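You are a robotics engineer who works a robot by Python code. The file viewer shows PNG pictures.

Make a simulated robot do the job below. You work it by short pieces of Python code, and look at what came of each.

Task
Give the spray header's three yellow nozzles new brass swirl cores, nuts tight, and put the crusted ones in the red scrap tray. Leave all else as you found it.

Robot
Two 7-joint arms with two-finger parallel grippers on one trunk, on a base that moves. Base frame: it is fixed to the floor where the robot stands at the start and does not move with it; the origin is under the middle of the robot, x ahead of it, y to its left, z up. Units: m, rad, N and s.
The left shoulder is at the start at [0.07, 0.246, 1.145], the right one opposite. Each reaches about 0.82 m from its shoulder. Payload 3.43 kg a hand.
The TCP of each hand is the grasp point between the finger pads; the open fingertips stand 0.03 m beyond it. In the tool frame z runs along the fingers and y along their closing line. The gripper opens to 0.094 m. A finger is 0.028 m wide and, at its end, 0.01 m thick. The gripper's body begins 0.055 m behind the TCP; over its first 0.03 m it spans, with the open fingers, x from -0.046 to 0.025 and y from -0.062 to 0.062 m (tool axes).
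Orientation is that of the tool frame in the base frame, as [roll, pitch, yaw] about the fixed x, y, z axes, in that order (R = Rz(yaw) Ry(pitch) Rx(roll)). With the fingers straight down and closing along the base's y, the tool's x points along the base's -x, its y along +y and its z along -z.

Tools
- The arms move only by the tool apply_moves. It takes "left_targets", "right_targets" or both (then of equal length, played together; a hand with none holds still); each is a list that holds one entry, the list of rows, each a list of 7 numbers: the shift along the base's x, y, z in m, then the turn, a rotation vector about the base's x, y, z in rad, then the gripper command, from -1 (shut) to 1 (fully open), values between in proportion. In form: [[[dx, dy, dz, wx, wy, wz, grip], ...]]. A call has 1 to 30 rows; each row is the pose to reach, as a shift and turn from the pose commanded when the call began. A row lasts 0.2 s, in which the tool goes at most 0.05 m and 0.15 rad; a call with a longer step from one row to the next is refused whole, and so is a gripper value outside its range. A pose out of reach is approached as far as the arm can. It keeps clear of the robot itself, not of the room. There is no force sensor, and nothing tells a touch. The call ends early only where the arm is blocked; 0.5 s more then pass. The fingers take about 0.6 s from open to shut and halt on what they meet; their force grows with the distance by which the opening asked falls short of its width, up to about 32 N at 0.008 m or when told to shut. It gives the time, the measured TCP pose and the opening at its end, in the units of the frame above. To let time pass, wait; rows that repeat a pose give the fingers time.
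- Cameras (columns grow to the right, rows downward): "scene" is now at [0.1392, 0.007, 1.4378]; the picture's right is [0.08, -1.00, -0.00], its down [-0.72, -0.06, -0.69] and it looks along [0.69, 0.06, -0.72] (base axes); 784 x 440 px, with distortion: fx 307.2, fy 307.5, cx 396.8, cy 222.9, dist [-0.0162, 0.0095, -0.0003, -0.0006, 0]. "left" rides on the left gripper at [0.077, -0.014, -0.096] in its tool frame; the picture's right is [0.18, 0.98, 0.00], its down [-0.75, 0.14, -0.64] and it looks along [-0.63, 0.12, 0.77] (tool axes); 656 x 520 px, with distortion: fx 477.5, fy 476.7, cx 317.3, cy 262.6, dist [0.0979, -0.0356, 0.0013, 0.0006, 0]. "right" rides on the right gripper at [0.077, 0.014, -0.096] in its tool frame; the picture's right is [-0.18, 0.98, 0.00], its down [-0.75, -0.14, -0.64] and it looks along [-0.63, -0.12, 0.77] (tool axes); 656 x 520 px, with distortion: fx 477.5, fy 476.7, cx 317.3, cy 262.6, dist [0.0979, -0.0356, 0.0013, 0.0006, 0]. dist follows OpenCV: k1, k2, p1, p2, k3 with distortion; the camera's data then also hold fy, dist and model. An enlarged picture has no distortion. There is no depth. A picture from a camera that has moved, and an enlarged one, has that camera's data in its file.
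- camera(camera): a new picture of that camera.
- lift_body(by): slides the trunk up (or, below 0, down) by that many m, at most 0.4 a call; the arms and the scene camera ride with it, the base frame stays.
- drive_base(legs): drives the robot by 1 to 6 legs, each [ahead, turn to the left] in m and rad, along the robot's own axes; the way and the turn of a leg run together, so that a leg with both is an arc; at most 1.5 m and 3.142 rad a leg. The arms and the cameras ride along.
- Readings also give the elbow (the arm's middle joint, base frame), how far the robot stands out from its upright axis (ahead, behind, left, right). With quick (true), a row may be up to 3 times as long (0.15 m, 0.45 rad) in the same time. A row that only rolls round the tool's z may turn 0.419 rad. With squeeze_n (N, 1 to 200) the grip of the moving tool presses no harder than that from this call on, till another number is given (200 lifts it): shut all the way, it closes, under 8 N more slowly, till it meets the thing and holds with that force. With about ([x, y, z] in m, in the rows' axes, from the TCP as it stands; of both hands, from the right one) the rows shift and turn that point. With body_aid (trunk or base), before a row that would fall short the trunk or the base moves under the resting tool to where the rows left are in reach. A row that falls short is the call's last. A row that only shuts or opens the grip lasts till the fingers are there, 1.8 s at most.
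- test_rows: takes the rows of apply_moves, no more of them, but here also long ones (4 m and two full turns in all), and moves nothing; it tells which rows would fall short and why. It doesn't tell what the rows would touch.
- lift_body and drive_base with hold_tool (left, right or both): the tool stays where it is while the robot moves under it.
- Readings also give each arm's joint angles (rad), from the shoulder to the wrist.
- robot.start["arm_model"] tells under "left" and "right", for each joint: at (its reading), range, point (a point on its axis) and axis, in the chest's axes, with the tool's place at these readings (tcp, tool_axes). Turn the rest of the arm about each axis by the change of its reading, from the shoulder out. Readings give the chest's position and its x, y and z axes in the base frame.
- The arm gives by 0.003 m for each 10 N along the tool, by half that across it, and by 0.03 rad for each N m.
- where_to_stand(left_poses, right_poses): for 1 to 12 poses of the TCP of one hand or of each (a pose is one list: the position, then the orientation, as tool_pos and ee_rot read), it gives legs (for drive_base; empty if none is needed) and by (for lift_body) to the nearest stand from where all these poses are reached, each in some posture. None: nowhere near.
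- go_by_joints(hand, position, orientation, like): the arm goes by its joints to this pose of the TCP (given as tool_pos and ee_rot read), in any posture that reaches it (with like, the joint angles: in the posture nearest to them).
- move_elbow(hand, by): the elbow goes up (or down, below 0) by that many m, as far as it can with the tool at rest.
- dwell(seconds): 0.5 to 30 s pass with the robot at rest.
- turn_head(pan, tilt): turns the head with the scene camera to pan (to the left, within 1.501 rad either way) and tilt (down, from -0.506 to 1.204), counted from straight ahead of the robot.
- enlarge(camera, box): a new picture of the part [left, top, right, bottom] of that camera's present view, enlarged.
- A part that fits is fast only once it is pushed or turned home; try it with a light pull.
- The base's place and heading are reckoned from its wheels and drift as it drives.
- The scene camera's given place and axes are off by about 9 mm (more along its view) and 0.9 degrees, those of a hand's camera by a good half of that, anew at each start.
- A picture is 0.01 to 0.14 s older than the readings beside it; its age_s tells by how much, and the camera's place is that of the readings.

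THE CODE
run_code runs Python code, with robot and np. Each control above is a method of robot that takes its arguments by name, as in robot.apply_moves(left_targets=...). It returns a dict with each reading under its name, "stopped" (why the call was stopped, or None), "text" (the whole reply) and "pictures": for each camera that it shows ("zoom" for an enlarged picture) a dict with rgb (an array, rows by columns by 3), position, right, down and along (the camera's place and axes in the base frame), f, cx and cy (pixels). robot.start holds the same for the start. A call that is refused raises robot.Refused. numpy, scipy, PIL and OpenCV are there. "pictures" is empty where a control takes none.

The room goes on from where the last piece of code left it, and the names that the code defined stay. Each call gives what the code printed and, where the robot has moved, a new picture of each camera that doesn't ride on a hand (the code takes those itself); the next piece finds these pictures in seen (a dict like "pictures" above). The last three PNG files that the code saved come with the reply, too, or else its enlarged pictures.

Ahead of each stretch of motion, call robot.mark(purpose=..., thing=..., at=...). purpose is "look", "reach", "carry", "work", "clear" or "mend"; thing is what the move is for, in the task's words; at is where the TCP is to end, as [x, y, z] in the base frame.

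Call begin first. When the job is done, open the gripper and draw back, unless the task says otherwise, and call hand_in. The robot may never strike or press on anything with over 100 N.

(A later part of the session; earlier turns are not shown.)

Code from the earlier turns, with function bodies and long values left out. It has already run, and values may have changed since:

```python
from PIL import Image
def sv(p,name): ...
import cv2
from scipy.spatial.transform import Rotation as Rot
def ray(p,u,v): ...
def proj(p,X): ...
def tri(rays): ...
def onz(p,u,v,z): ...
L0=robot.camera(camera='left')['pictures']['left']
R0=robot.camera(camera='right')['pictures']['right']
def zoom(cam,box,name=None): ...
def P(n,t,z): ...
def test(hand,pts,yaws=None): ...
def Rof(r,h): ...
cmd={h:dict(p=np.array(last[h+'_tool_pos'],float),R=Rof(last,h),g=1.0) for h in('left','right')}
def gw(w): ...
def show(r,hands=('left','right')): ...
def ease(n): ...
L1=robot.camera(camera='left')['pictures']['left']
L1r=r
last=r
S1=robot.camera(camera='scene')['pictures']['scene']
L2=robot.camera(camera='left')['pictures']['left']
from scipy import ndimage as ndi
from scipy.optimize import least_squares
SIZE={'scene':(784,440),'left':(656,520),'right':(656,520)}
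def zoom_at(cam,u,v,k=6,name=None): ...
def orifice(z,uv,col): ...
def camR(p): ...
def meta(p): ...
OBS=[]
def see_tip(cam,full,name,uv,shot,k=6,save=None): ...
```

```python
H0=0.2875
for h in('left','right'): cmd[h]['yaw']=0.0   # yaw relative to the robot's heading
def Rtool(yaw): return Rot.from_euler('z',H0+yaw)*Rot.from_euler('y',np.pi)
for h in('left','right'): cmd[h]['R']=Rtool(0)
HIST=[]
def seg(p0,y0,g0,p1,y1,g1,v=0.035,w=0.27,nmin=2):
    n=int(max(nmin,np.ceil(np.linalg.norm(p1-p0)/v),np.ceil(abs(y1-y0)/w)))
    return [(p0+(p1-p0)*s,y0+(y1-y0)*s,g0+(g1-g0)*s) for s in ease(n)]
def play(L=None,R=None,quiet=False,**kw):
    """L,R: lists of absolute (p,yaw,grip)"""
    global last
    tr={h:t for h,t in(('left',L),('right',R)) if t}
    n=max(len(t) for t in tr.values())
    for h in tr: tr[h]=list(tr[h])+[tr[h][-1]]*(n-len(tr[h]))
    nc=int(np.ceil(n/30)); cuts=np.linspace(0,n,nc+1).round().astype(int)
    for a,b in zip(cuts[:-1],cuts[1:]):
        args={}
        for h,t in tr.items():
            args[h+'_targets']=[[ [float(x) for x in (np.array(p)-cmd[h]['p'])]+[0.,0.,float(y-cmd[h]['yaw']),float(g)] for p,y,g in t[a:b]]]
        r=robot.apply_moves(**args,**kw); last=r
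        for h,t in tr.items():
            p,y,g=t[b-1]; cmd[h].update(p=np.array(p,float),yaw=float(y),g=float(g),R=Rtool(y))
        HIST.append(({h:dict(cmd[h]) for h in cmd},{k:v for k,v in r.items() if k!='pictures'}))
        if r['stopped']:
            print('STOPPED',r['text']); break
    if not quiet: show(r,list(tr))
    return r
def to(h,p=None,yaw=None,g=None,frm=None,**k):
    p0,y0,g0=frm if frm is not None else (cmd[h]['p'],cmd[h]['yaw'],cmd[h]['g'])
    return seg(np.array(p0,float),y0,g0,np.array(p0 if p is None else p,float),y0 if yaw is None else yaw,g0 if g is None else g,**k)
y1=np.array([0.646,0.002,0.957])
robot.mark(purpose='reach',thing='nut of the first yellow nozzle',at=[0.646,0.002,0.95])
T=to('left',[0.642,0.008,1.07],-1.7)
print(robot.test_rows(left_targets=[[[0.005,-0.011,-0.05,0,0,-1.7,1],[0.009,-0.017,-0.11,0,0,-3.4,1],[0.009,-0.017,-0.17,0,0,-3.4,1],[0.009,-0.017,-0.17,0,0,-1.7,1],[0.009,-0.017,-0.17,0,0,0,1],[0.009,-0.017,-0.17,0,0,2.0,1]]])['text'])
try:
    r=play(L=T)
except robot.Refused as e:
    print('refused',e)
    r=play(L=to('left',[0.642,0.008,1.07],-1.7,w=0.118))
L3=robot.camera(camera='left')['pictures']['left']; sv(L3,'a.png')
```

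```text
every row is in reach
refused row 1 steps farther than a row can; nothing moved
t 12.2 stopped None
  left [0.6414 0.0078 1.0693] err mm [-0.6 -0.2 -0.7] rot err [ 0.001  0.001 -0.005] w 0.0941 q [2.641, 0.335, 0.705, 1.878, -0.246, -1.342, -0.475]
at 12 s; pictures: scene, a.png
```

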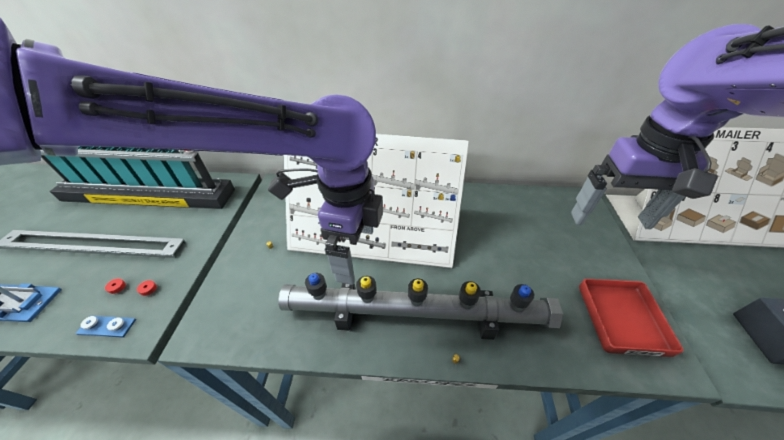

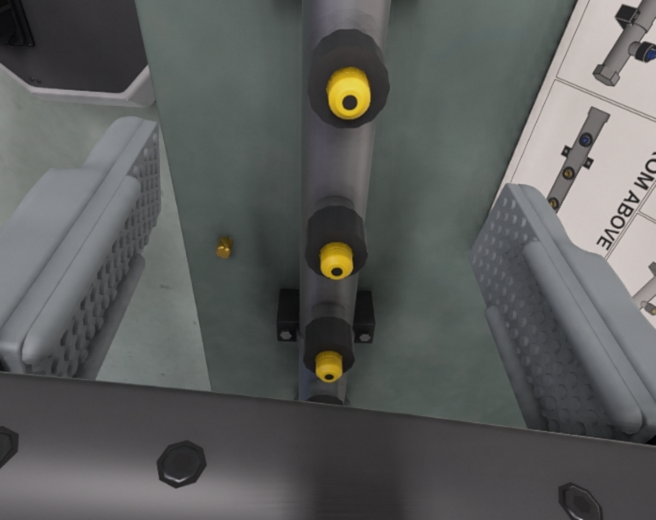

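```python
for nme,uv in (('y1',(350,102)),('y2',(337,271)),('y3',(329,377))): see_tip('left',L3,nme,uv,'l3')
def bundle(verbose=True,obs=None,sig_p=0.0006,sig_r=0.0012):
    obs=OBS if obs is None else obs
    names=sorted({o[2] for o in obs if sum(q[2]==o[2] for q in obs)>=2}); obs=[o for o in obs if o[2] in names]
    cams=['scene','left','right']; shots=sorted({o[1] for o in obs})
    X0={n:tri([ray(o[3],o[4],o[5]) for o in obs if o[2]==n])[0] for n in names}
    x0=np.concatenate([np.zeros(18),np.zeros(6*len(shots))]+[X0[n] for n in names]); k=18+6*len(shots)
    loc=[]
    for o in obs:
        oo,d=ray(o[3],o[4],o[5]); Rc=camR(o[3]); U,_,Vt=np.linalg.svd(Rc); Rc=U@Vt; loc.append((oo,Rc,Rc.T@d))
    def res(x):
        out=[]
        for o,(oo,Rc,dl) in zip(obs,loc):
            c=x[6*cams.index(o[0]):][:6]+x[18+6*shots.index(o[1]):][:6]
            X=x[k+3*names.index(o[2]):][:3]
            Xc=Rot.from_rotvec(c[3:]).inv().apply(Rc.T@(X-oo)-c[:3])
            out+=list((Xc[:2]/Xc[2]-dl[:2]/dl[2])/0.0005)
        out+=list(x[:3]/0.007)+list(x[3:6]/0.012)
        for i in(6,12): out+=list(x[i:i+3]/0.004)+list(x[i+3:i+6]/0.007)
        for i in range(len(shots)): out+=list(x[18+6*i:][:3]/sig_p)+list(x[21+6*i:][:3]/sig_r)
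        if all(n in names for n in('y1','y2','y3')):
            g=lambda n:x[k+3*names.index(n):][:3]
            out+=list((g('y1')+g('y3')-2*g('y2'))/0.0005)+[(g('y1')[2]-g('y3')[2])/0.0004]
        return np.array(out)
    s=least_squares(res,x0,x_scale=0.001); x=s.x
    sd=np.sqrt(np.diag(np.linalg.inv(s.jac.T@s.jac)))
    CAL={c:x[6*i:6*i+6] for i,c in enumerate(cams)}; PT={n:x[k+3*i:k+3*i+3] for i,n in enumerate(names)}
    if verbose:
        print('cost',2*s.cost,'n obs',len(obs))
        for i,c in enumerate(cams): print(c,CAL[c],'sd',sd[6*i:6*i+6])
        for i,n in enumerate(names): print(n,PT[n],'sd',sd[k+3*i:k+3*i+3])
    return CAL,PT
CAL,PT=bundle()
```

```text
left y1 [   3.7  329.2  264.  6750. ]
left y2 [   4.9  330.   268.4 2997. ]
left y3 [   0.3  330.9  265.6 1650. ]
cost 6.187879797388352 n obs 10
scene [ 0.0009 -0.0023 -0.0071  0.0016 -0.0011 -0.0049] sd [0.0043 0.0052 0.006  0.009  0.0073 0.0055]
left [-0.0037  0.0017  0.0043 -0.0059 -0.0037 -0.0001] sd [0.0013 0.0027 0.0028 0.0043 0.0051 0.0058]
right [ 0. -0.  0.  0. -0. -0.] sd [0.004 0.004 0.004 0.007 0.007 0.007]
bL [0.6234 0.0965 0.9584] sd [0.001  0.0017 0.0067]
y1 [0.653  0.0019 0.9589] sd [0.0007 0.0008 0.0065]
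y2 [ 0.6829 -0.0924  0.9588] sd [0.0013 0.0021 0.0065]
y3 [ 0.7128 -0.1866  0.9588] sd [0.002  0.0036 0.0065]
at 12 s; pictures: 060_zoom.png, 061_zoom.png, 062_zoom.png
```

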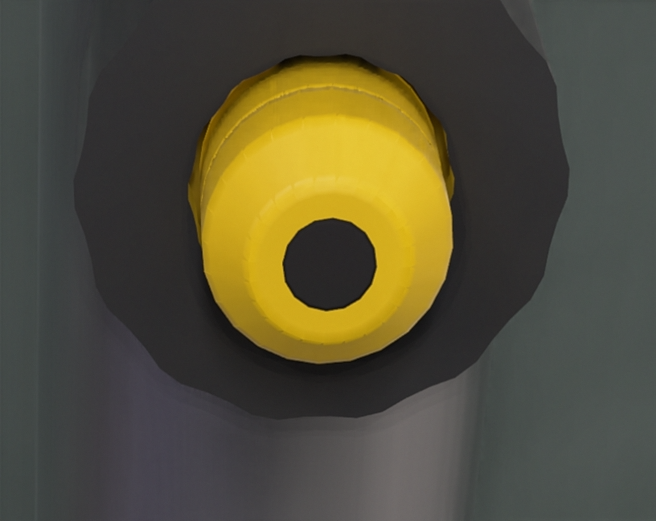

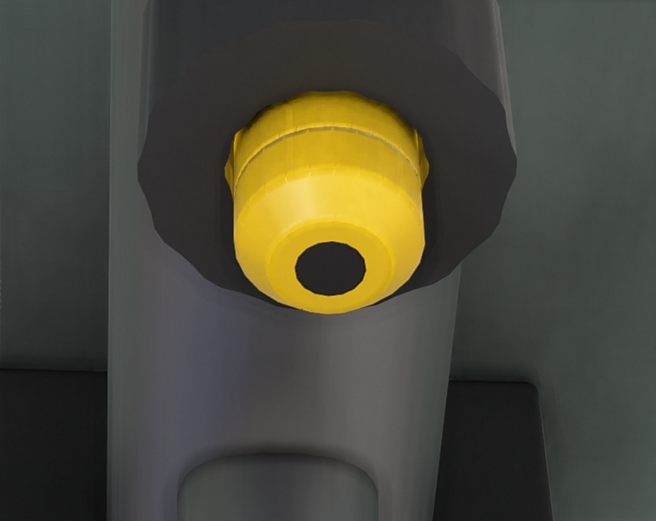

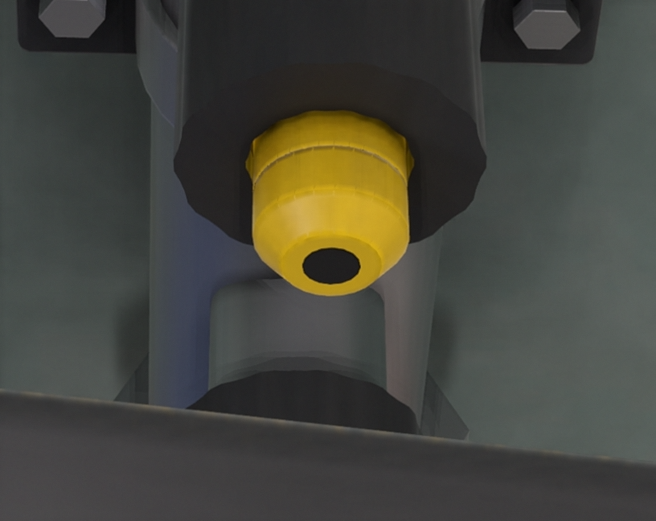

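```python
ZF1=zoom('left',[70,100,230,227],'b.png'); ZF2=zoom('left',[440,165,600,292],'c.png')
r=play(L=to('left',[0.653,0.002,1.005],-3.4,gw(0.056),w=0.118))
L4=robot.camera(camera='left')['pictures']['left']; sv(L4,'a.png')
```

```text
t 16.0 stopped None
  left [0.653  0.0025 1.0052] err mm [0.  0.5 0.2] rot err [ 0.002  0.006 -0.001] w 0.0558 q [2.194, 0.527, 1.033, 1.881, -0.663, -1.496, -1.836]
at 16 s; pictures: scene, b.png, c.png, a.png
```

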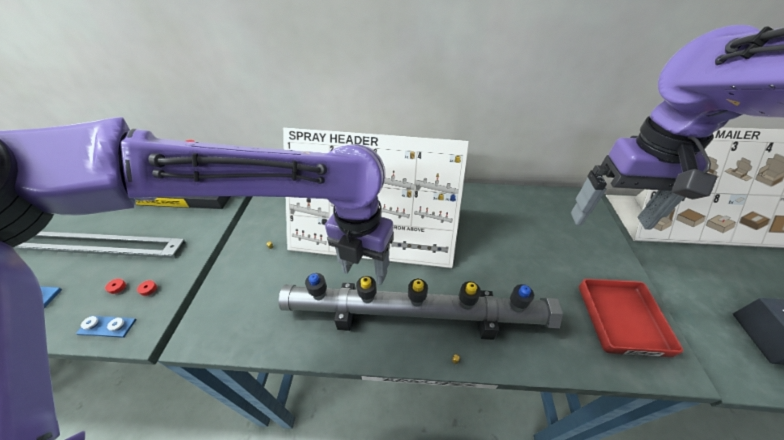

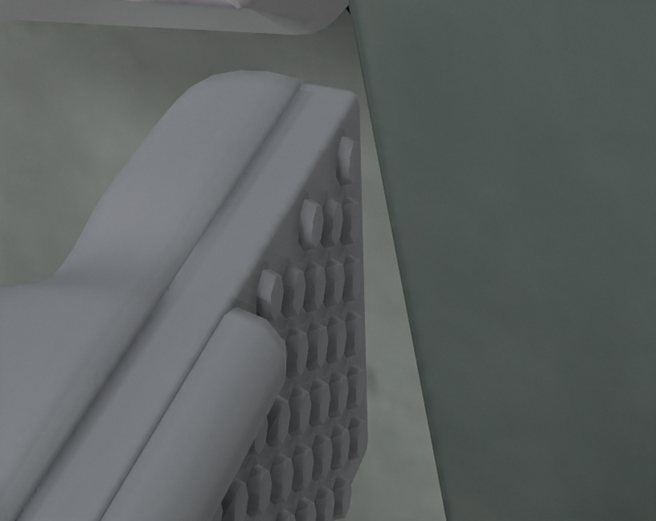

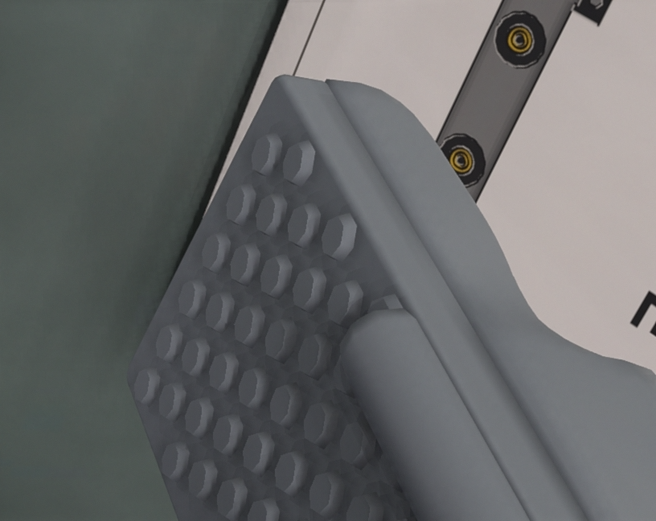

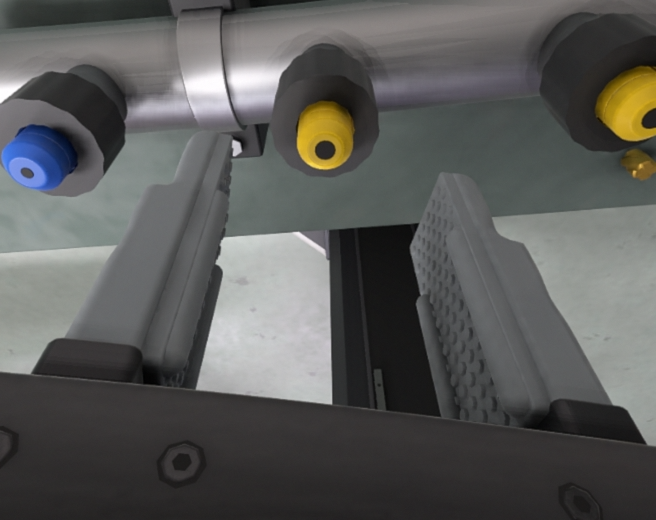

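```python
z4=see_tip('left',L4,'y1',(325,150),'l4',k=3.5,save='a.png')
see_tip('left',L4,'bL',(27,173),'l4')
CAL,PT=bundle()
ZF3=zoom('left',[150,110,310,237],'b.png'); ZF4=zoom('left',[370,155,530,282],'c.png')
def corr(p,cam):
    c=CAL[cam]; Rc=camR(p); U,_,Vt=np.linalg.svd(Rc); Rc=U@Vt
    Rn=Rc@Rot.from_rotvec(c[3:]).as_matrix()
    q=dict(p); q.update(position=np.array(p['position'])+Rc@c[:3],right=Rn[:,0],down=Rn[:,1],along=Rn[:,2]); return q
def intool(p,r,h):
    Rt=Rof(r,h).as_matrix(); pt=np.array(r[h+'_tool_pos'])
    q=dict(p); q.update(position=Rt.T@(np.array(p['position'])-pt),right=Rt.T@p['right'],down=Rt.T@p['down'],along=Rt.T@p['along']); return q
print(meta(intool(L4,last,'left')))
```

```text
left y1 [   0.2  329.9  259.4 3871. ]
left bL [   0.8  169.   265.9 3422. ]
cost 8.296409918147736 n obs 12
scene [ 0.0012 -0.0019 -0.0126 -0.001   0.0005 -0.0059] sd [0.0042 0.0052 0.004  0.0087 0.0071 0.0053]
left [-0.0029  0.0001  0.0045 -0.0043 -0.0055 -0.0028] sd [0.001  0.0025 0.0027 0.0034 0.0049 0.0054]
right [ 0. -0. -0. -0. -0.  0.] sd [0.004 0.004 0.004 0.007 0.007 0.007]
bL [0.6229 0.0975 0.9531] sd [0.0007 0.001  0.0043]
y1 [0.6534 0.0018 0.953 ] sd [0.0005 0.0004 0.0043]
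y2 [ 0.6839 -0.0942  0.953 ] sd [0.0008 0.0009 0.0043]
y3 [ 0.7145 -0.1902  0.953 ] sd [0.0014 0.0016 0.0043]
{'position': array([ 0.0762, -0.0121, -0.0959]), 'right': array([ 0.1827,  0.9832, -0.0011]), 'down': array([-0.7542,  0.1393, -0.6417]), 'along': array([-0.6308,  0.1181,  0.7669]), 'f': 477.5, 'cx': 317.3, 'cy': 262.6, 'fy': 476.7, 'dist': array([ 0.0979, -0.0356,  0.0013,  0.0006,  0.    ]), 'model': 'radial', 'age_s': 0.053}
at 16 s; pictures: a.png, b.png, c.png
```

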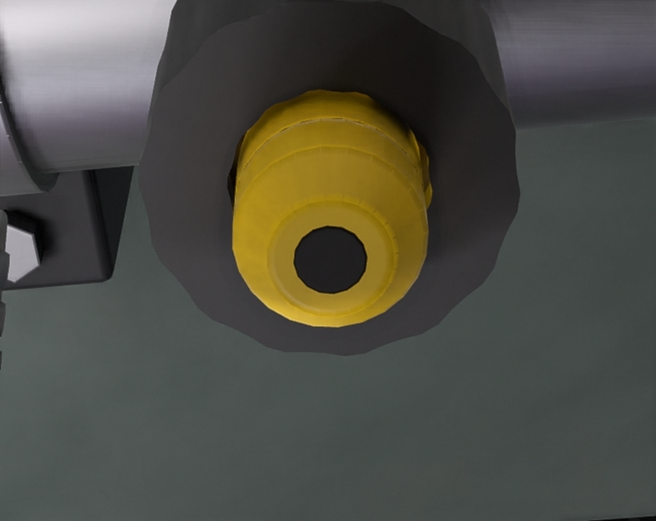

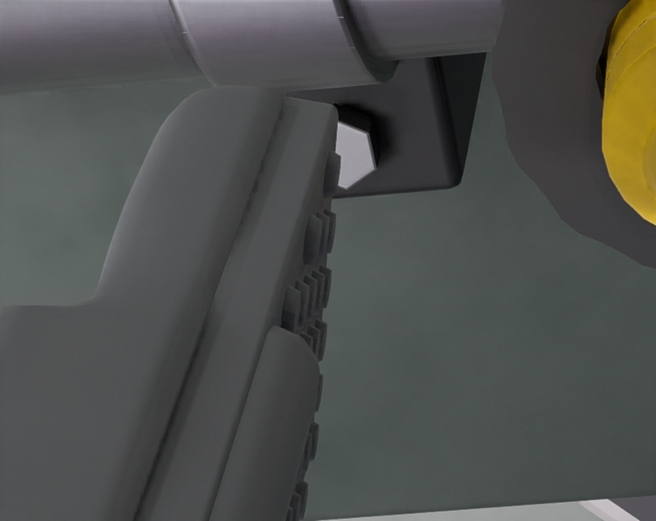

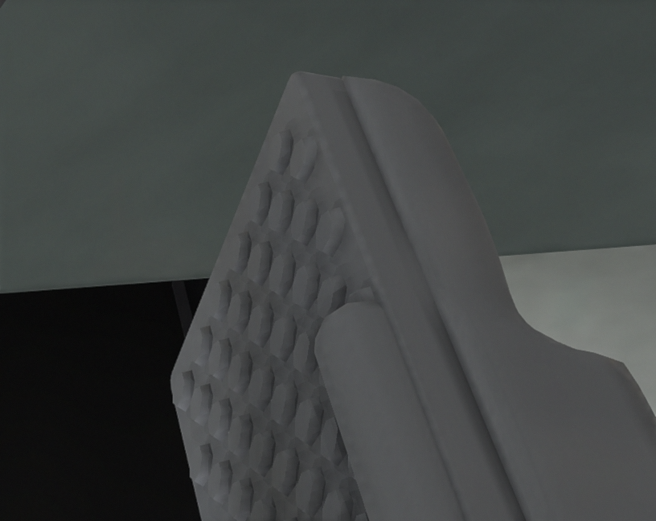

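```python
print(meta(intool(L0,robot.start,'left'))['position'],meta(intool(L1,L1r,'left'))['position'],meta(intool(L3,HIST[0][1],'left'))['position'],meta(intool(R0,robot.start,'right'))['position'])
r2=robot.camera(camera='left'); print(r2.keys()); print(r2['pictures']['left']['position'],L4['position'])
# nominal mount
MOUNT={}
def ortho(M):
    U,_,Vt=np.linalg.svd(M); return U@Vt
q=intool(L0,robot.start,'left'); print(camR(q)); q2=intool(L4,last,'left'); print(camR(q2)); q3=intool(R0,robot.start,'right'); print(camR(q3))
RcL=ortho((camR(q)+camR(q2)+camR(intool(L3,HIST[0][1],'left')))/3)
MOUNT['left']=(np.array([0.077,-0.014,-0.096]),RcL)
RcR=np.diag([1,-1,1])@RcL@np.diag([-1,1,1]); print(RcR)
MOUNT['right']=(np.array([0.077,0.014,-0.096]),RcR)
def toolcam(p,h,cal=True):
    pos,Rc=MOUNT[h]
    q=dict(p); q.update(position=pos,right=Rc[:,0],down=Rc[:,1],along=Rc[:,2])
    return corr(q,h) if cal else q
# fingertip corners: (picture, u, v, y)
for cal in(False,True):
    rays=[]
    for z,u,v,y in((ZF1,355,93,-0.047),(ZF2,281,76,0.047),(ZF3,336,106,-0.028),(ZF4,297,72,0.028)):
        o,d=ray(toolcam(z,'left',cal),u,v); rays.append((o-np.array([0,y,0]),d))
    print('left finger',tri([rays[0],rays[2]]),'right finger',tri([rays[1],rays[3]]))
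    print('all',tri(rays))
```

```text
[ 0.0767 -0.0147 -0.0969] [ 0.0779 -0.0144 -0.0953] [ 0.0762 -0.0144 -0.097 ] [ 0.077   0.0131 -0.0955]
dict_keys(['stopped', 'text', 'taken', 'pictures'])
[0.7294 0.0165 1.1007] [0.7294 0.0165 1.1007]
[[ 0.1846 -0.7532 -0.6313]
 [ 0.9828  0.142   0.1178]
 [ 0.0009 -0.6422  0.7665]]
[[ 0.1827 -0.7542 -0.6308]
 [ 0.9832  0.1393  0.1181]
 [-0.0011 -0.6417  0.7669]]
[[-0.1837 -0.753  -0.6318]
 [ 0.983  -0.1409 -0.1178]
 [-0.0005 -0.6428  0.766 ]]
[[-0.1843 -0.753  -0.6316]
 [ 0.9829 -0.1417 -0.1179]
 [-0.0007 -0.6425  0.7663]]
left finger (array([0.018 , 0.0022, 0.0226]), [9.035135487347757e-06, 9.035135487338248e-06]) right finger (array([0.0178, 0.004 , 0.0225]), [4.602456493531851e-05, 4.602456493532252e-05])
all (array([0.0193, 0.0027, 0.0198]), [0.00018281571144696066, 0.00019895400261186823, 0.0002782189670398944, 0.00025352505987933846])
left finger (array([ 0.0139, -0.0008,  0.0254]), [1.9272908839386894e-05, 1.927290883938654e-05]) right finger (array([0.0135, 0.0012, 0.0261]), [3.581726853070394e-05, 3.581726853070666e-05])
all (array([ 0.0151, -0.0003,  0.023 ]), [0.00014204291265375318, 0.00019632368913831882, 0.0002432142195188118, 0.00027641608017908573])
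at 16 s; pictures: none, as the robot has not moved
```

```python
FING=[('left',meta(z),u,v,y) for z,u,v,y in((ZF1,355,93,-0.047),(ZF2,281,76,0.047),(ZF3,336,106,-0.028),(ZF4,297,72,0.028))]
def bundle(verbose=True,obs=None,sig_p=0.0006,sig_r=0.0012):
    obs=OBS if obs is None else obs
    names=sorted({o[2] for o in obs if sum(q[2]==o[2] for q in obs)>=2}); obs=[o for o in obs if o[2] in names]
    cams=['scene','left','right']; shots=sorted({o[1] for o in obs})
    X0={n:tri([ray(o[3],o[4],o[5]) for o in obs if o[2]==n])[0] for n in names}
    x0=np.concatenate([np.zeros(18),np.zeros(6*len(shots))]+[X0[n] for n in names]+[[0.0137,0.001,0.029]]); k=18+6*len(shots)
    loc=[]
    for o in obs:
        oo,d=ray(o[3],o[4],o[5]); Rc=ortho(camR(o[3])); loc.append((oo,Rc,camR(o[3]).T@d))
    fl=[]
    for h,m,u,v,y in FING:
        oo,d=ray(m,u,v); fl.append(np.linalg.solve(camR(m),d))
    def res(x):
        out=[]
        for o,(oo,Rc,dl) in zip(obs,loc):
            c=x[6*cams.index(o[0]):][:6]+x[18+6*shots.index(o[1]):][:6]
            X=x[k+3*names.index(o[2]):][:3]
            Xc=Rot.from_rotvec(c[3:]).inv().apply(Rc.T@(X-oo)-c[:3])
            out+=list((Xc[:2]/Xc[2]-dl[:2]/dl[2])/0.0005)
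        f=x[-3:]
        for (h,m,u,v,y),dl in zip(FING,fl):
            c=x[6*cams.index(h):][:6]; oo,Rc=MOUNT[h]; X=np.array([f[0],y+np.sign(y)*f[1],f[2]])
            Xc=Rot.from_rotvec(c[3:]).inv().apply(Rc.T@(X-oo)-c[:3])
            out+=list((Xc[:2]/Xc[2]-dl[:2]/dl[2])/0.0015)
        out+=list((f-[0.0137,0.001,0.029])/[0.0008,0.0006,0.001])
        out+=list(x[:3]/0.007)+list(x[3:6]/0.012)
        for i in(6,12): out+=list(x[i:i+3]/0.004)+list(x[i+3:i+6]/0.007)
        for i in range(len(shots)): out+=list(x[18+6*i:][:3]/sig_p)+list(x[21+6*i:][:3]/sig_r)
        if all(n in names for n in('y1','y2','y3')):
            g=lambda n:x[k+3*names.index(n):][:3]
            out+=list((g('y1')+g('y3')-2*g('y2'))/0.0005)+[(g('y1')[2]-g('y3')[2])/0.0004]
        return np.array(out)
    s=least_squares(res,x0,x_scale=0.001); x=s.x
    sd=np.sqrt(np.diag(np.linalg.inv(s.jac.T@s.jac)))
    CAL={c:x[6*i:6*i+6] for i,c in enumerate(cams)}; PT={n:x[k+3*i:k+3*i+3] for i,n in enumerate(names)}
    if verbose:
        print('cost',2*s.cost,'n obs',len(obs),'finger',x[-3:])
        for i,c in enumerate(cams): print(c,CAL[c],'sd',sd[6*i:6*i+6])
        for i,n in enumerate(names): print(n,PT[n],'sd',sd[k+3*i:k+3*i+3])
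    return CAL,PT
CAL,PT=bundle()
def circ(c,r,n=48):
    a=np.linspace(0,2*np.pi,n); return np.array(c)+np.stack([r*np.cos(a),r*np.sin(a),0*a],1)
def overlay(p,curves,name):
    im=np.ascontiguousarray(p['rgb'].copy())
    cols=[(255,0,0),(0,255,0),(0,200,255),(255,0,255),(255,255,255),(255,128,0)]
    for i,c in enumerate(curves):
        uv=proj(p,c); cv2.polylines(im,[np.round(uv*16).astype(np.int32)],False,cols[i%6],1,cv2.LINE_AA,4)
    Image.fromarray(im).save(name)
z=zoom('left',[230,20,420,200]); zc=corr(z,'left')
c=PT['y1']; c0=onz(corr(z4,'left'),329.9,259.4,c[2])
overlay(zc,[circ(c0,0.0033),circ(c0-[0,0,0.005],0.0095),circ(c0-[0,0,0.016],0.019),circ(c0-[0,0,0.040],0.019)],'a.png')
z=zoom('scene',[390,265,500,327]); zc=corr(z,'scene'); c0=PT['y2']
overlay(zc,[circ(c0,0.0033),circ(c0-[0,0,0.005],0.0095),circ(c0-[0,0,0.016],0.019),circ(c0-[0,0,0.040],0.019)],'b.png')
```

```text
cost 9.198186362506966 n obs 12 finger [0.0137 0.001  0.0288]
scene [ 0.0014 -0.0008 -0.011  -0.0024  0.     -0.0067] sd [0.0042 0.005  0.0032 0.0085 0.0068 0.0031]
left [-0.0031 -0.0017  0.0066 -0.0042 -0.0044 -0.0035] sd [0.0005 0.0009 0.0011 0.0032 0.0033 0.0022]
right [ 0. -0.  0. -0. -0. -0.] sd [0.004 0.004 0.004 0.007 0.007 0.007]
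bL [0.6227 0.0976 0.95  ] sd [0.0005 0.0008 0.0018]
y1 [0.6533 0.0018 0.9499] sd [0.0004 0.0004 0.0018]
y2 [ 0.6841 -0.0943  0.9499] sd [0.0006 0.0008 0.0018]
y3 [ 0.7148 -0.1904  0.9499] sd [0.0009 0.0013 0.0018]
at 16 s; pictures: a.png, b.png
```

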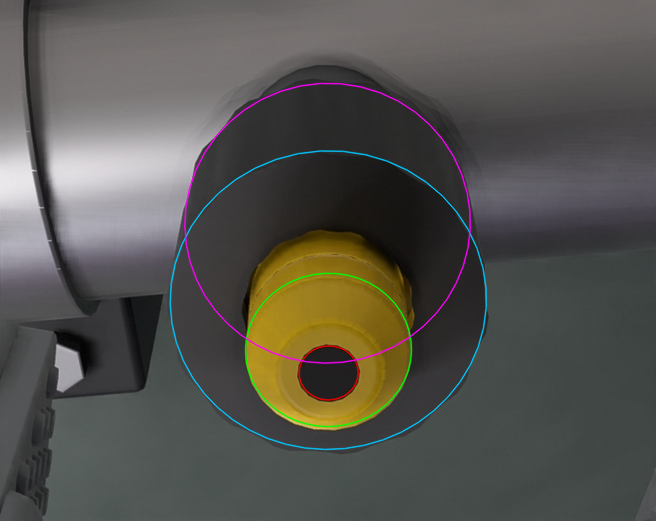

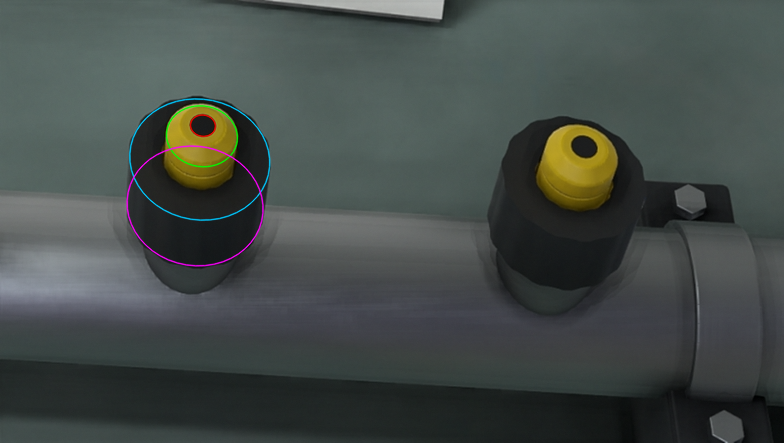

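```python
N={'y1':np.array([0.6533,0.0016,0.]),'y2':np.array([0.6841,-0.0943,0]),'y3':np.array([0.7148,-0.1904,0])}
def at(n,z): return np.array([N[n][0],N[n][1],z])
ZN=0.942
T=to('left',at('y1',ZN),-3.4,v=0.018)
r=play(L=T)
L5=robot.camera(camera='left')['pictures']['left']
z5=see_tip('left',L5,'y1',proj(corr(L5,'left'),PT['y1'])[0],'l5',k=3,save='b.png')
def tip_tool(z,h,u,v,zt):
    return onz(toolcam(z,h),u,v,zt)
print('tip in tool',tip_tool(z5,'left',OBS[-1][4],OBS[-1][5],ZN-0.950))
r=play(L=[(cmd['left']['p'],-3.4,-1)])
L6=robot.camera(camera='left')['pictures']['left']; sv(L6,'a.png')
z6=see_tip('left',L6,'y1',proj(corr(L6,'left'),PT['y1'])[0],'l6',k=3,save='c.png')
print('tip in tool',tip_tool(z6,'left',OBS[-1][4],OBS[-1][5],ZN-0.950))
```

```text
t 17.4 stopped None
  left [0.6523 0.0005 0.9432] err mm [-1.  -1.1  1.2] rot err [ 0.002  0.008 -0.001] w 0.0558 q [2.089, 0.496, 0.97, 1.894, -0.826, -1.351, -1.843]
left y1 [  34.8  309.1  289.5 4847. ]
tip in tool [ 0.0011 -0.0024 -0.008 ]
t 18.3 stopped None
  left [0.6537 0.0023 0.9416] err mm [ 0.4  0.7 -0.4] rot err [ 0.009  0.    -0.001] w 0.0362 q [2.094, 0.499, 0.967, 1.899, -0.836, -1.347, -1.838]
left y1 [   21.9   310.3   271.3 10678. ]
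tip in tool [ 0.0005 -0.0003 -0.008 ]
at 18 s; pictures: scene, b.png, a.png, c.png
```

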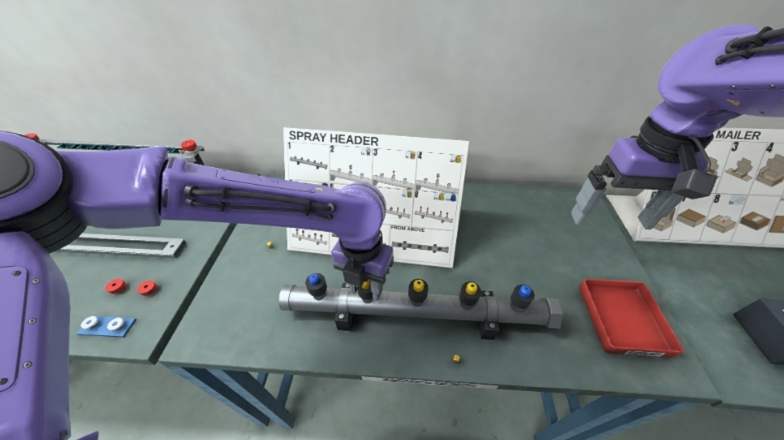

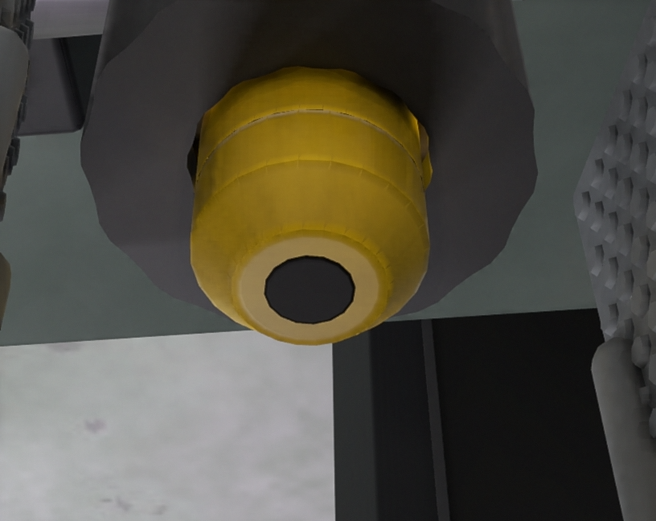

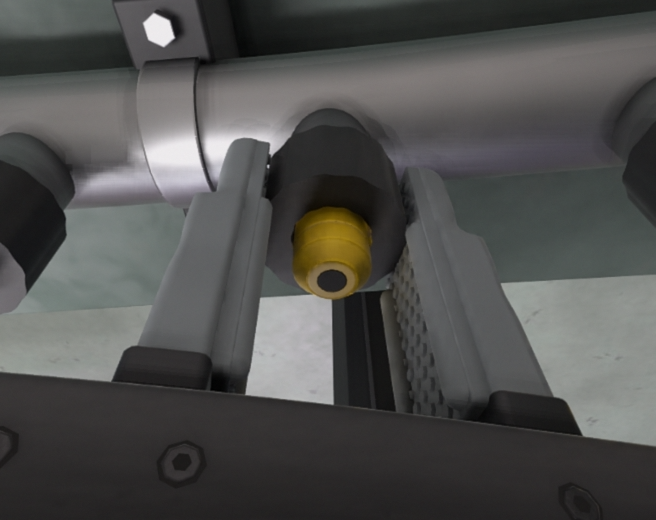

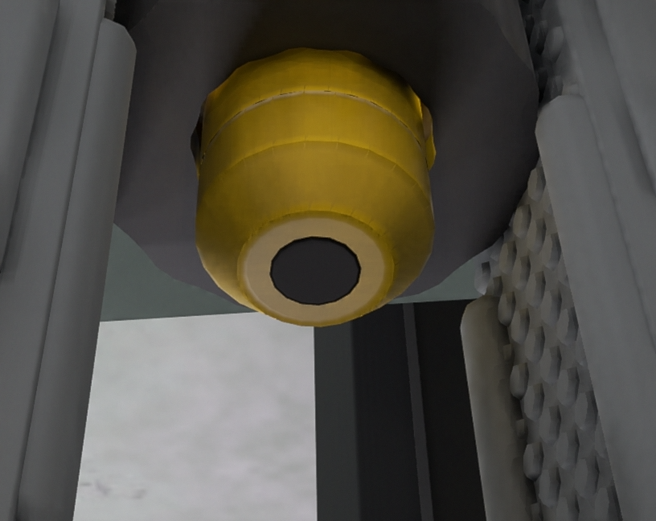

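```python
OBS.pop()
def boost(p,gain=2.2):
    q=dict(p); q['rgb']=np.clip(255*(p['rgb']/255.*gain)**0.9,0,255).astype(np.uint8); return q
NB=[235,110,435,310]
zn0=zoom('left',NB); sv(boost(zn0),'a.png')
robot.mark(purpose='work',thing='nut of the first yellow nozzle',at=list(at('y1',ZN)))
T=[(at('y1',ZN),-3.4+a,-1) for a in (0.05,0.13,0.25,0.4,0.6,0.8,1.0)]
r=play(L=T)
zn1=zoom('left',NB); sv(boost(zn1),'b.png')
```

```text
t 20.3 stopped None
  left [0.6542 0.0014 0.9418] err mm [ 0.9 -0.2 -0.2] rot err [ 0.005  0.005 -0.002] w 0.0362 q [2.248, 0.38, 0.792, 1.894, -0.71, -1.171, -0.983]
at 20 s; pictures: scene, a.png, b.png
```

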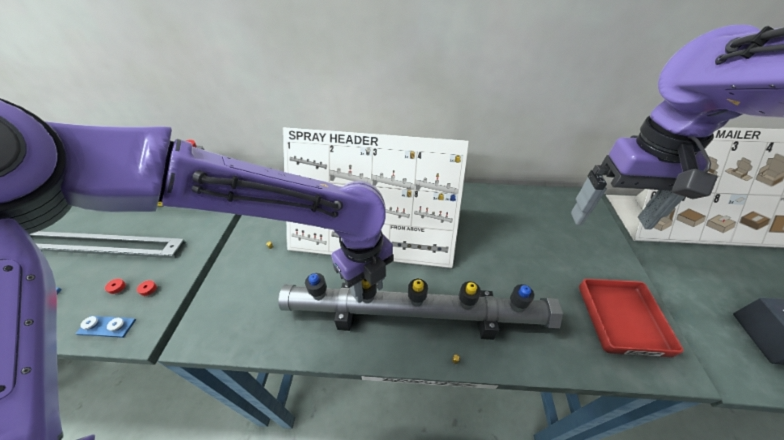

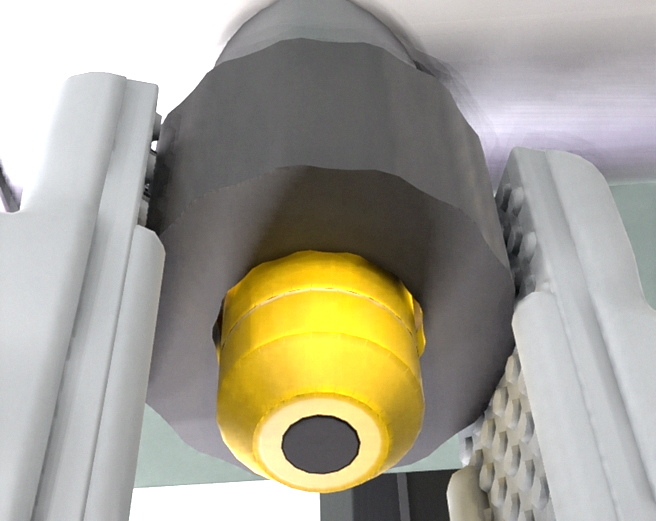

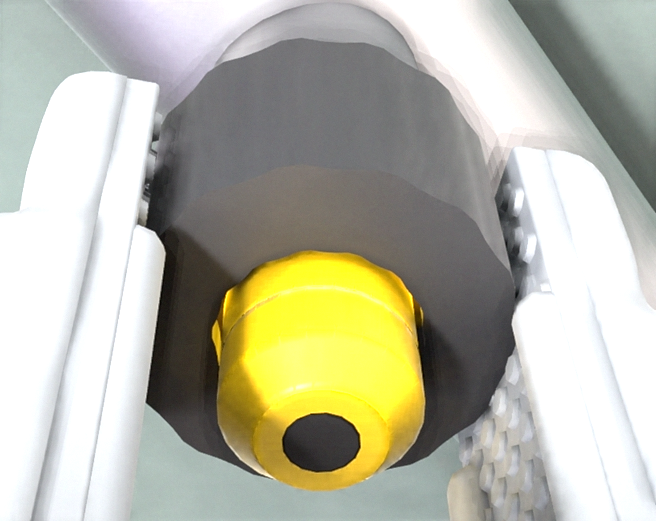

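```python
def spin(h,yaw1,dz,g=-1,w=0.3):
    p0=cmd[h]['p'].copy(); y0=cmd[h]['yaw']; n=int(np.ceil(abs(yaw1-y0)/w))+1
    wts=np.ones(n); wts[0]=wts[-1]=0.5
    s=np.cumsum(wts)/wts.sum()
    return [(p0+[0,0,dz*k],y0+(yaw1-y0)*k,g) for k in s]
def tipin(h,k=3,name=None):
    z=zoom(h,NB if h=='left' else NBR,name); return z
T=spin('left',2.0,0.002)
try:
    r=play(L=T)
except robot.Refused as e:
    print('refused',e)
    r=play(L=T,quick=True)
zn2=zoom('left',NB); sv(boost(zn2,1.5),'b.png')
sv(robot.camera(camera='left')['pictures']['left'],'a.png')
```

```text
t 24.1 stopped None
  left [0.6527 0.0047 0.9433] err mm [-0.6  3.1 -0.7] rot err [ 0.002 -0.004  0.001] w 0.0362 q [2.632, -0.25, 0.305, 1.901, 0.291, -0.791, 2.529]
at 24 s; pictures: scene, b.png, a.png
```

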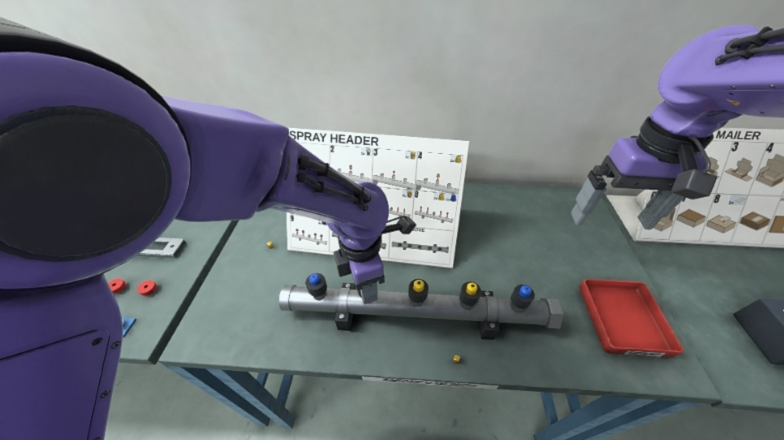

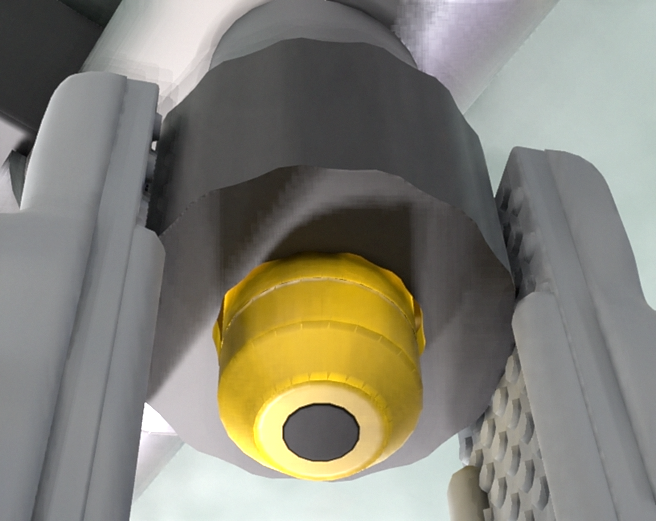

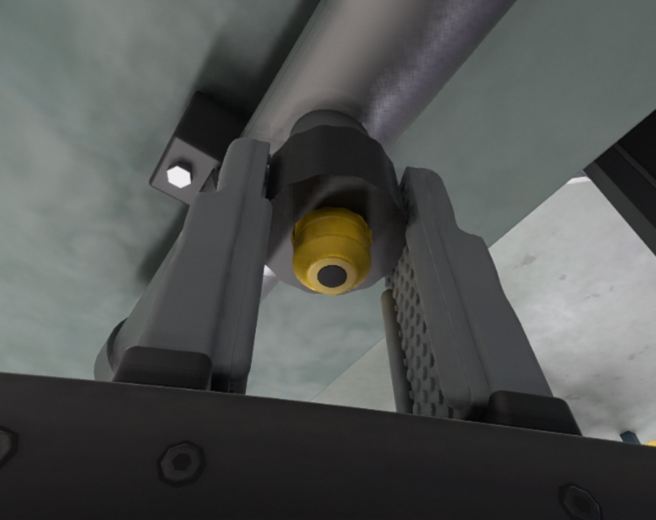

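```python
def tipuv(h='left'):
    z=zoom(h,NB if h=='left' else NBR); im=z['rgb'].astype(float); g=im.sum(2)
    s=(im[...,0]+im[...,1])/2-im[...,2]
    m=s>0.25*np.percentile(s,97)
    lab,n=ndi.label(m); big=np.argmax(np.bincount(lab.ravel())[1:])+1; mi=lab==big
    holes=ndi.binary_fill_holes(mi)&~mi
    l2,n2=ndi.label(holes)
    if n2==0: return z,None
    j=np.argmax(np.bincount(l2.ravel())[1:])+1; cy,cx=ndi.center_of_mass(l2==j)
    return z,np.array([cx,cy,(l2==j).sum()])
print(tipuv()[1], robot.camera(camera='left')['pictures']['left']['position'], last['robot x, y, heading'], last['chest position'])
p=cmd['left']['p'].copy()
r=play(L=[(p+[0,0,0.003],2.0,-1)])
z,uv=tipuv(); print(uv); sv(boost(z,1.5),'a.png')
```

```text
[ 320.7897  431.893  3485.    ] [ 0.7125 -0.0451  1.0388] [0.247, -0.2098, 0.287] [0.2437, -0.2115, 1.1455]
t 24.7 stopped None
  left [0.6527 0.0047 0.9433] err mm [-0.6  3.1 -3.7] rot err [ 0.004 -0.003  0.004] w 0.0362 q [2.637, -0.251, 0.307, 1.904, 0.293, -0.791, 2.532]
[ 320.6391  432.0161 3480.    ]
at 25 s; pictures: scene, a.png
```

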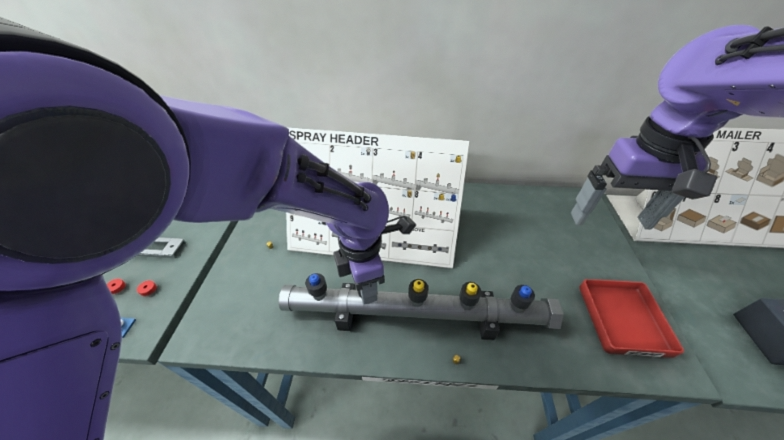

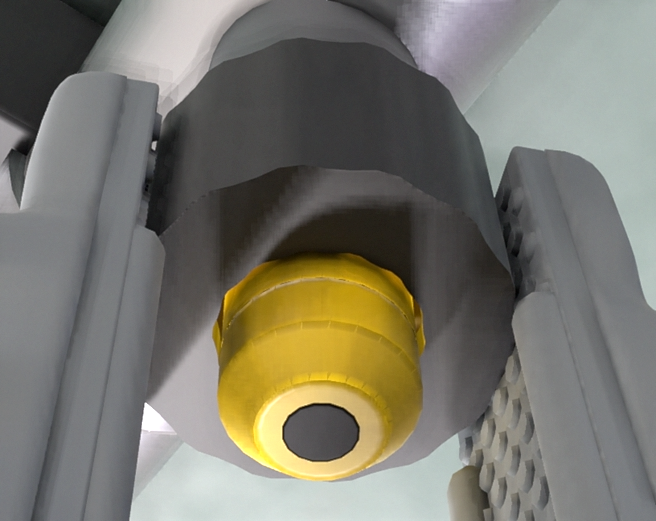

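```python
OBS+= [('left','n0','y1',meta(zn0),320.5,443.5),('left','n1','y1',meta(zn1),321,441.5),('left','n2','y1',meta(zn2),320.8,431.9)]
CAL,PT=bundle()
print(tip_tool(zn0,'left',320.5,443.5,0.9418-PT['y1'][2]))
```

```text
cost 19.94946044989544 n obs 16 finger [0.0139 0.0009 0.0287]
scene [ 0.0004 -0.0007 -0.0095 -0.0021  0.0003 -0.0069] sd [0.0041 0.005  0.0028 0.0085 0.0068 0.0031]
left [-0.0029 -0.0022  0.0067 -0.006  -0.0054 -0.0042] sd [0.0005 0.0009 0.0011 0.0028 0.0032 0.0021]
right [ 0.  0. -0. -0. -0.  0.] sd [0.004 0.004 0.004 0.007 0.007 0.007]
bL [0.6225 0.0977 0.951 ] sd [0.0004 0.0005 0.0014]
y1 [0.653  0.0023 0.9508] sd [0.0003 0.0003 0.0013]
y2 [ 0.6836 -0.0934  0.9508] sd [0.0005 0.0006 0.0014]
y3 [ 0.7142 -0.1891  0.9508] sd [0.0007 0.001  0.0014]
[ 0.002  -0.0001 -0.009 ]
at 25 s; pictures: none, as the robot has not moved
```

```python
for n in N: N[n]=PT[n].copy()
def regrip(h,n,z,yaw,wopen=0.052):
    go=gw(wopen); p=at(n,z)
    T=[(cmd[h]['p'],cmd[h]['yaw'],go)]
    play(**{h[0].upper():T},quiet=True)
    y0=cmd[h]['yaw']; p0=cmd[h]['p'].copy()
    k=int(np.ceil(abs(yaw-y0)/0.4))+1; wts=np.ones(k); wts[0]=wts[-1]=0.5; s=np.cumsum(wts)/wts.sum()
    T=[(p0+(p-p0)*a,y0+(yaw-y0)*a,go) for a in s]
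    return play(**{h[0].upper():T})
r=regrip('left','y1',0.9436,-3.5)
z,uv=tipuv(); print(uv, tip_tool(z,'left',uv[0],uv[1],0.9436-0.9508))
r=play(L=[(cmd['left']['p'],cmd['left']['yaw'],-1)])
z,uv=tipuv(); print(uv, tip_tool(z,'left',uv[0],uv[1],0.9436-0.9508)); sv(boost(z,1.5),'a.png')
r=play(L=spin('left',-0.75,0.003))
z,uv=tipuv(); print(uv); sv(boost(z,1.5),'b.png')
```

```text
t 29.6 stopped None
  left [0.6526 0.0044 0.9436] err mm [-0.4  2.1  0. ] rot err [-0.001  0.005 -0.   ] w 0.0521 q [1.885, 0.599, 1.197, 1.897, -0.918, -1.566, -1.813]
[ 317.3429  425.5624 3535.    ] [ 0.0024 -0.0004 -0.0072]
t 30.5 stopped None
  left [0.6526 0.0048 0.9436] err mm [-0.4  2.5  0. ] rot err [ 0.004  0.003 -0.001] w 0.0371 q [1.887, 0.597, 1.196, 1.899, -0.918, -1.566, -1.812]
[ 321.5154  425.2248 3572.    ] [ 0.0025 -0.0001 -0.0072]
t 33.3 stopped None
  left [0.655  0.0023 0.9445] err mm [ 2.  -0.  -2.1] rot err [-0.006 -0.002  0.009] w 0.0371 q [2.335, 0.309, 0.702, 1.895, -0.614, -1.073, 0.567]
[ 321.5404  418.2436 3420.    ]
at 33 s; pictures: scene, a.png, b.png
```

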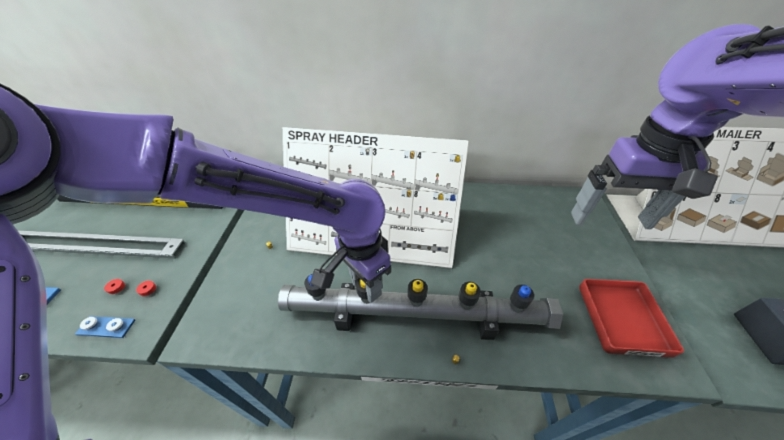

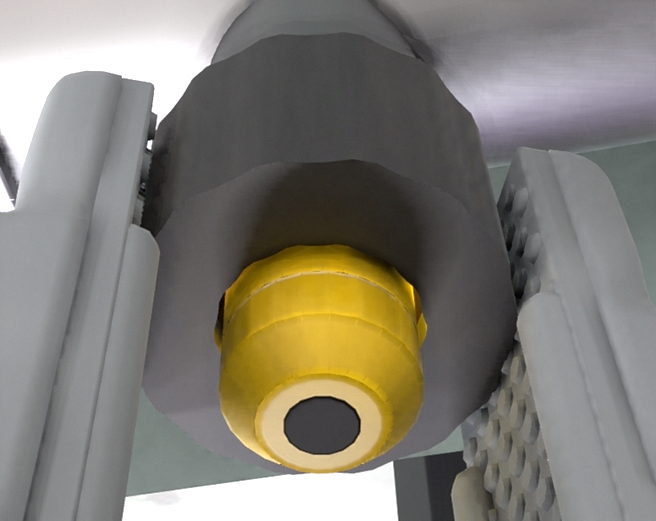

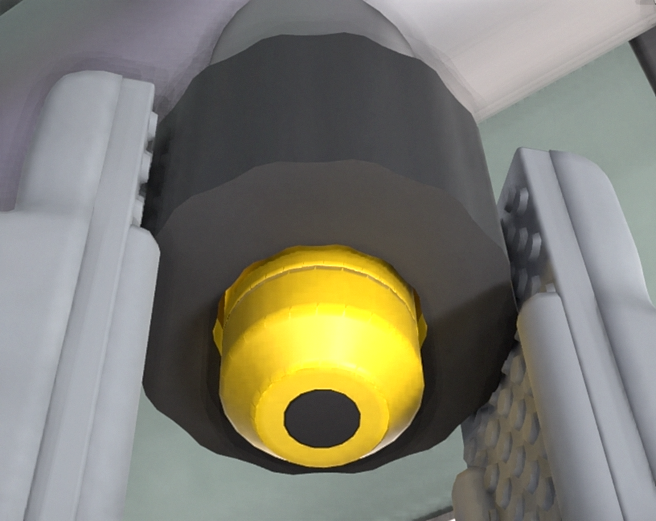

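```python
r=play(L=spin('left',2.0,0.001))
z,uv=tipuv(); print(uv); sv(boost(z,1.5),'b.png')
```

```text
t 36.1 stopped None
  left [0.6525 0.0048 0.9454] err mm [-0.5  2.5 -2.2] rot err [ 0.005 -0.002  0.004] w 0.0371 q [2.637, -0.239, 0.309, 1.902, 0.281, -0.798, 2.543]
[ 321.2282  411.1444 3387.    ]
at 36 s; pictures: scene, b.png
```

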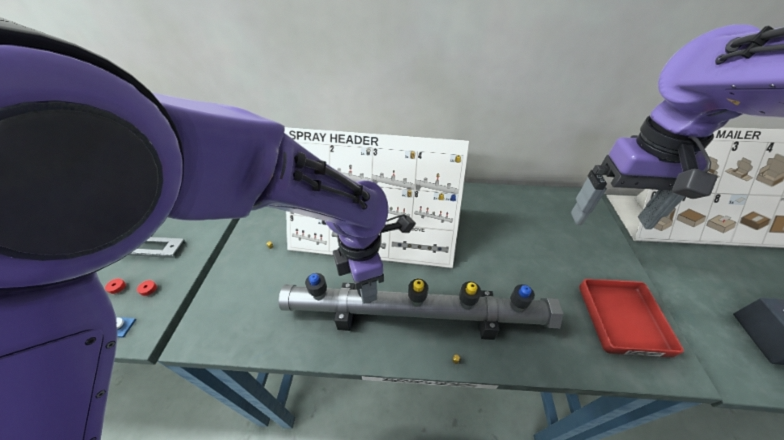

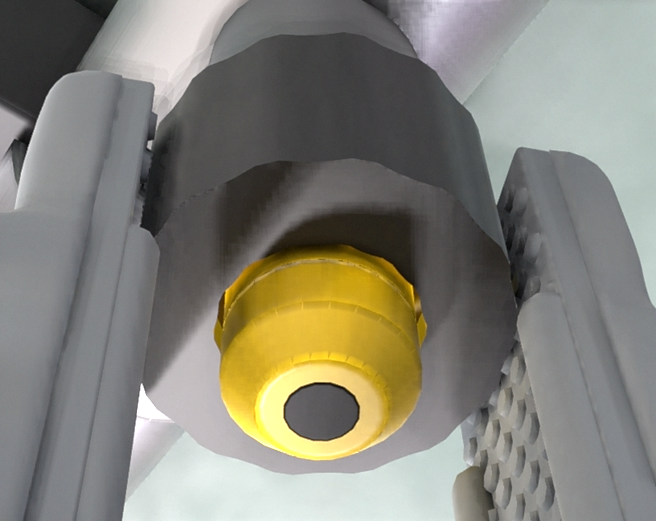

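```python
N['y1']=np.array([0.6541,0.003,0])
r=regrip('left','y1',0.9455,-3.5)
r=play(L=[(cmd['left']['p'],cmd['left']['yaw'],-1)])
z,uv=tipuv(); print(uv, tip_tool(z,'left',uv[0],uv[1],0.9455-0.9508)); sv(boost(z,1.5),'a.png')
r=play(L=spin('left',-1.4,0.003))
z,uv=tipuv(); print(uv); sv(boost(z,1.5),'b.png')
```

```text
t 40.4 stopped None
  left [0.6532 0.0044 0.9473] err mm [-0.9  1.4  1.8] rot err [ 0.001  0.001 -0.   ] w 0.0522 q [1.888, 0.599, 1.201, 1.895, -0.915, -1.569, -1.813]
t 41.5 stopped None
  left [0.653  0.0044 0.9471] err mm [-1.1  1.4  1.6] rot err [-0.002  0.001 -0.002] w 0.0361 q [1.888, 0.599, 1.199, 1.895, -0.913, -1.567, -1.817]
[ 319.8504  420.6371 3428.    ] [ 0.0014  0.     -0.0053]
t 43.9 stopped None
  left [0.654  0.0035 0.9462] err mm [-0.1  0.5 -2.3] rot err [-0.004 -0.     0.001] w 0.0361 q [2.22, 0.424, 0.834, 1.897, -0.738, -1.213, 0.047]
[ 319.2729  415.8806 3324.    ]
at 44 s; pictures: scene, a.png, b.png
```

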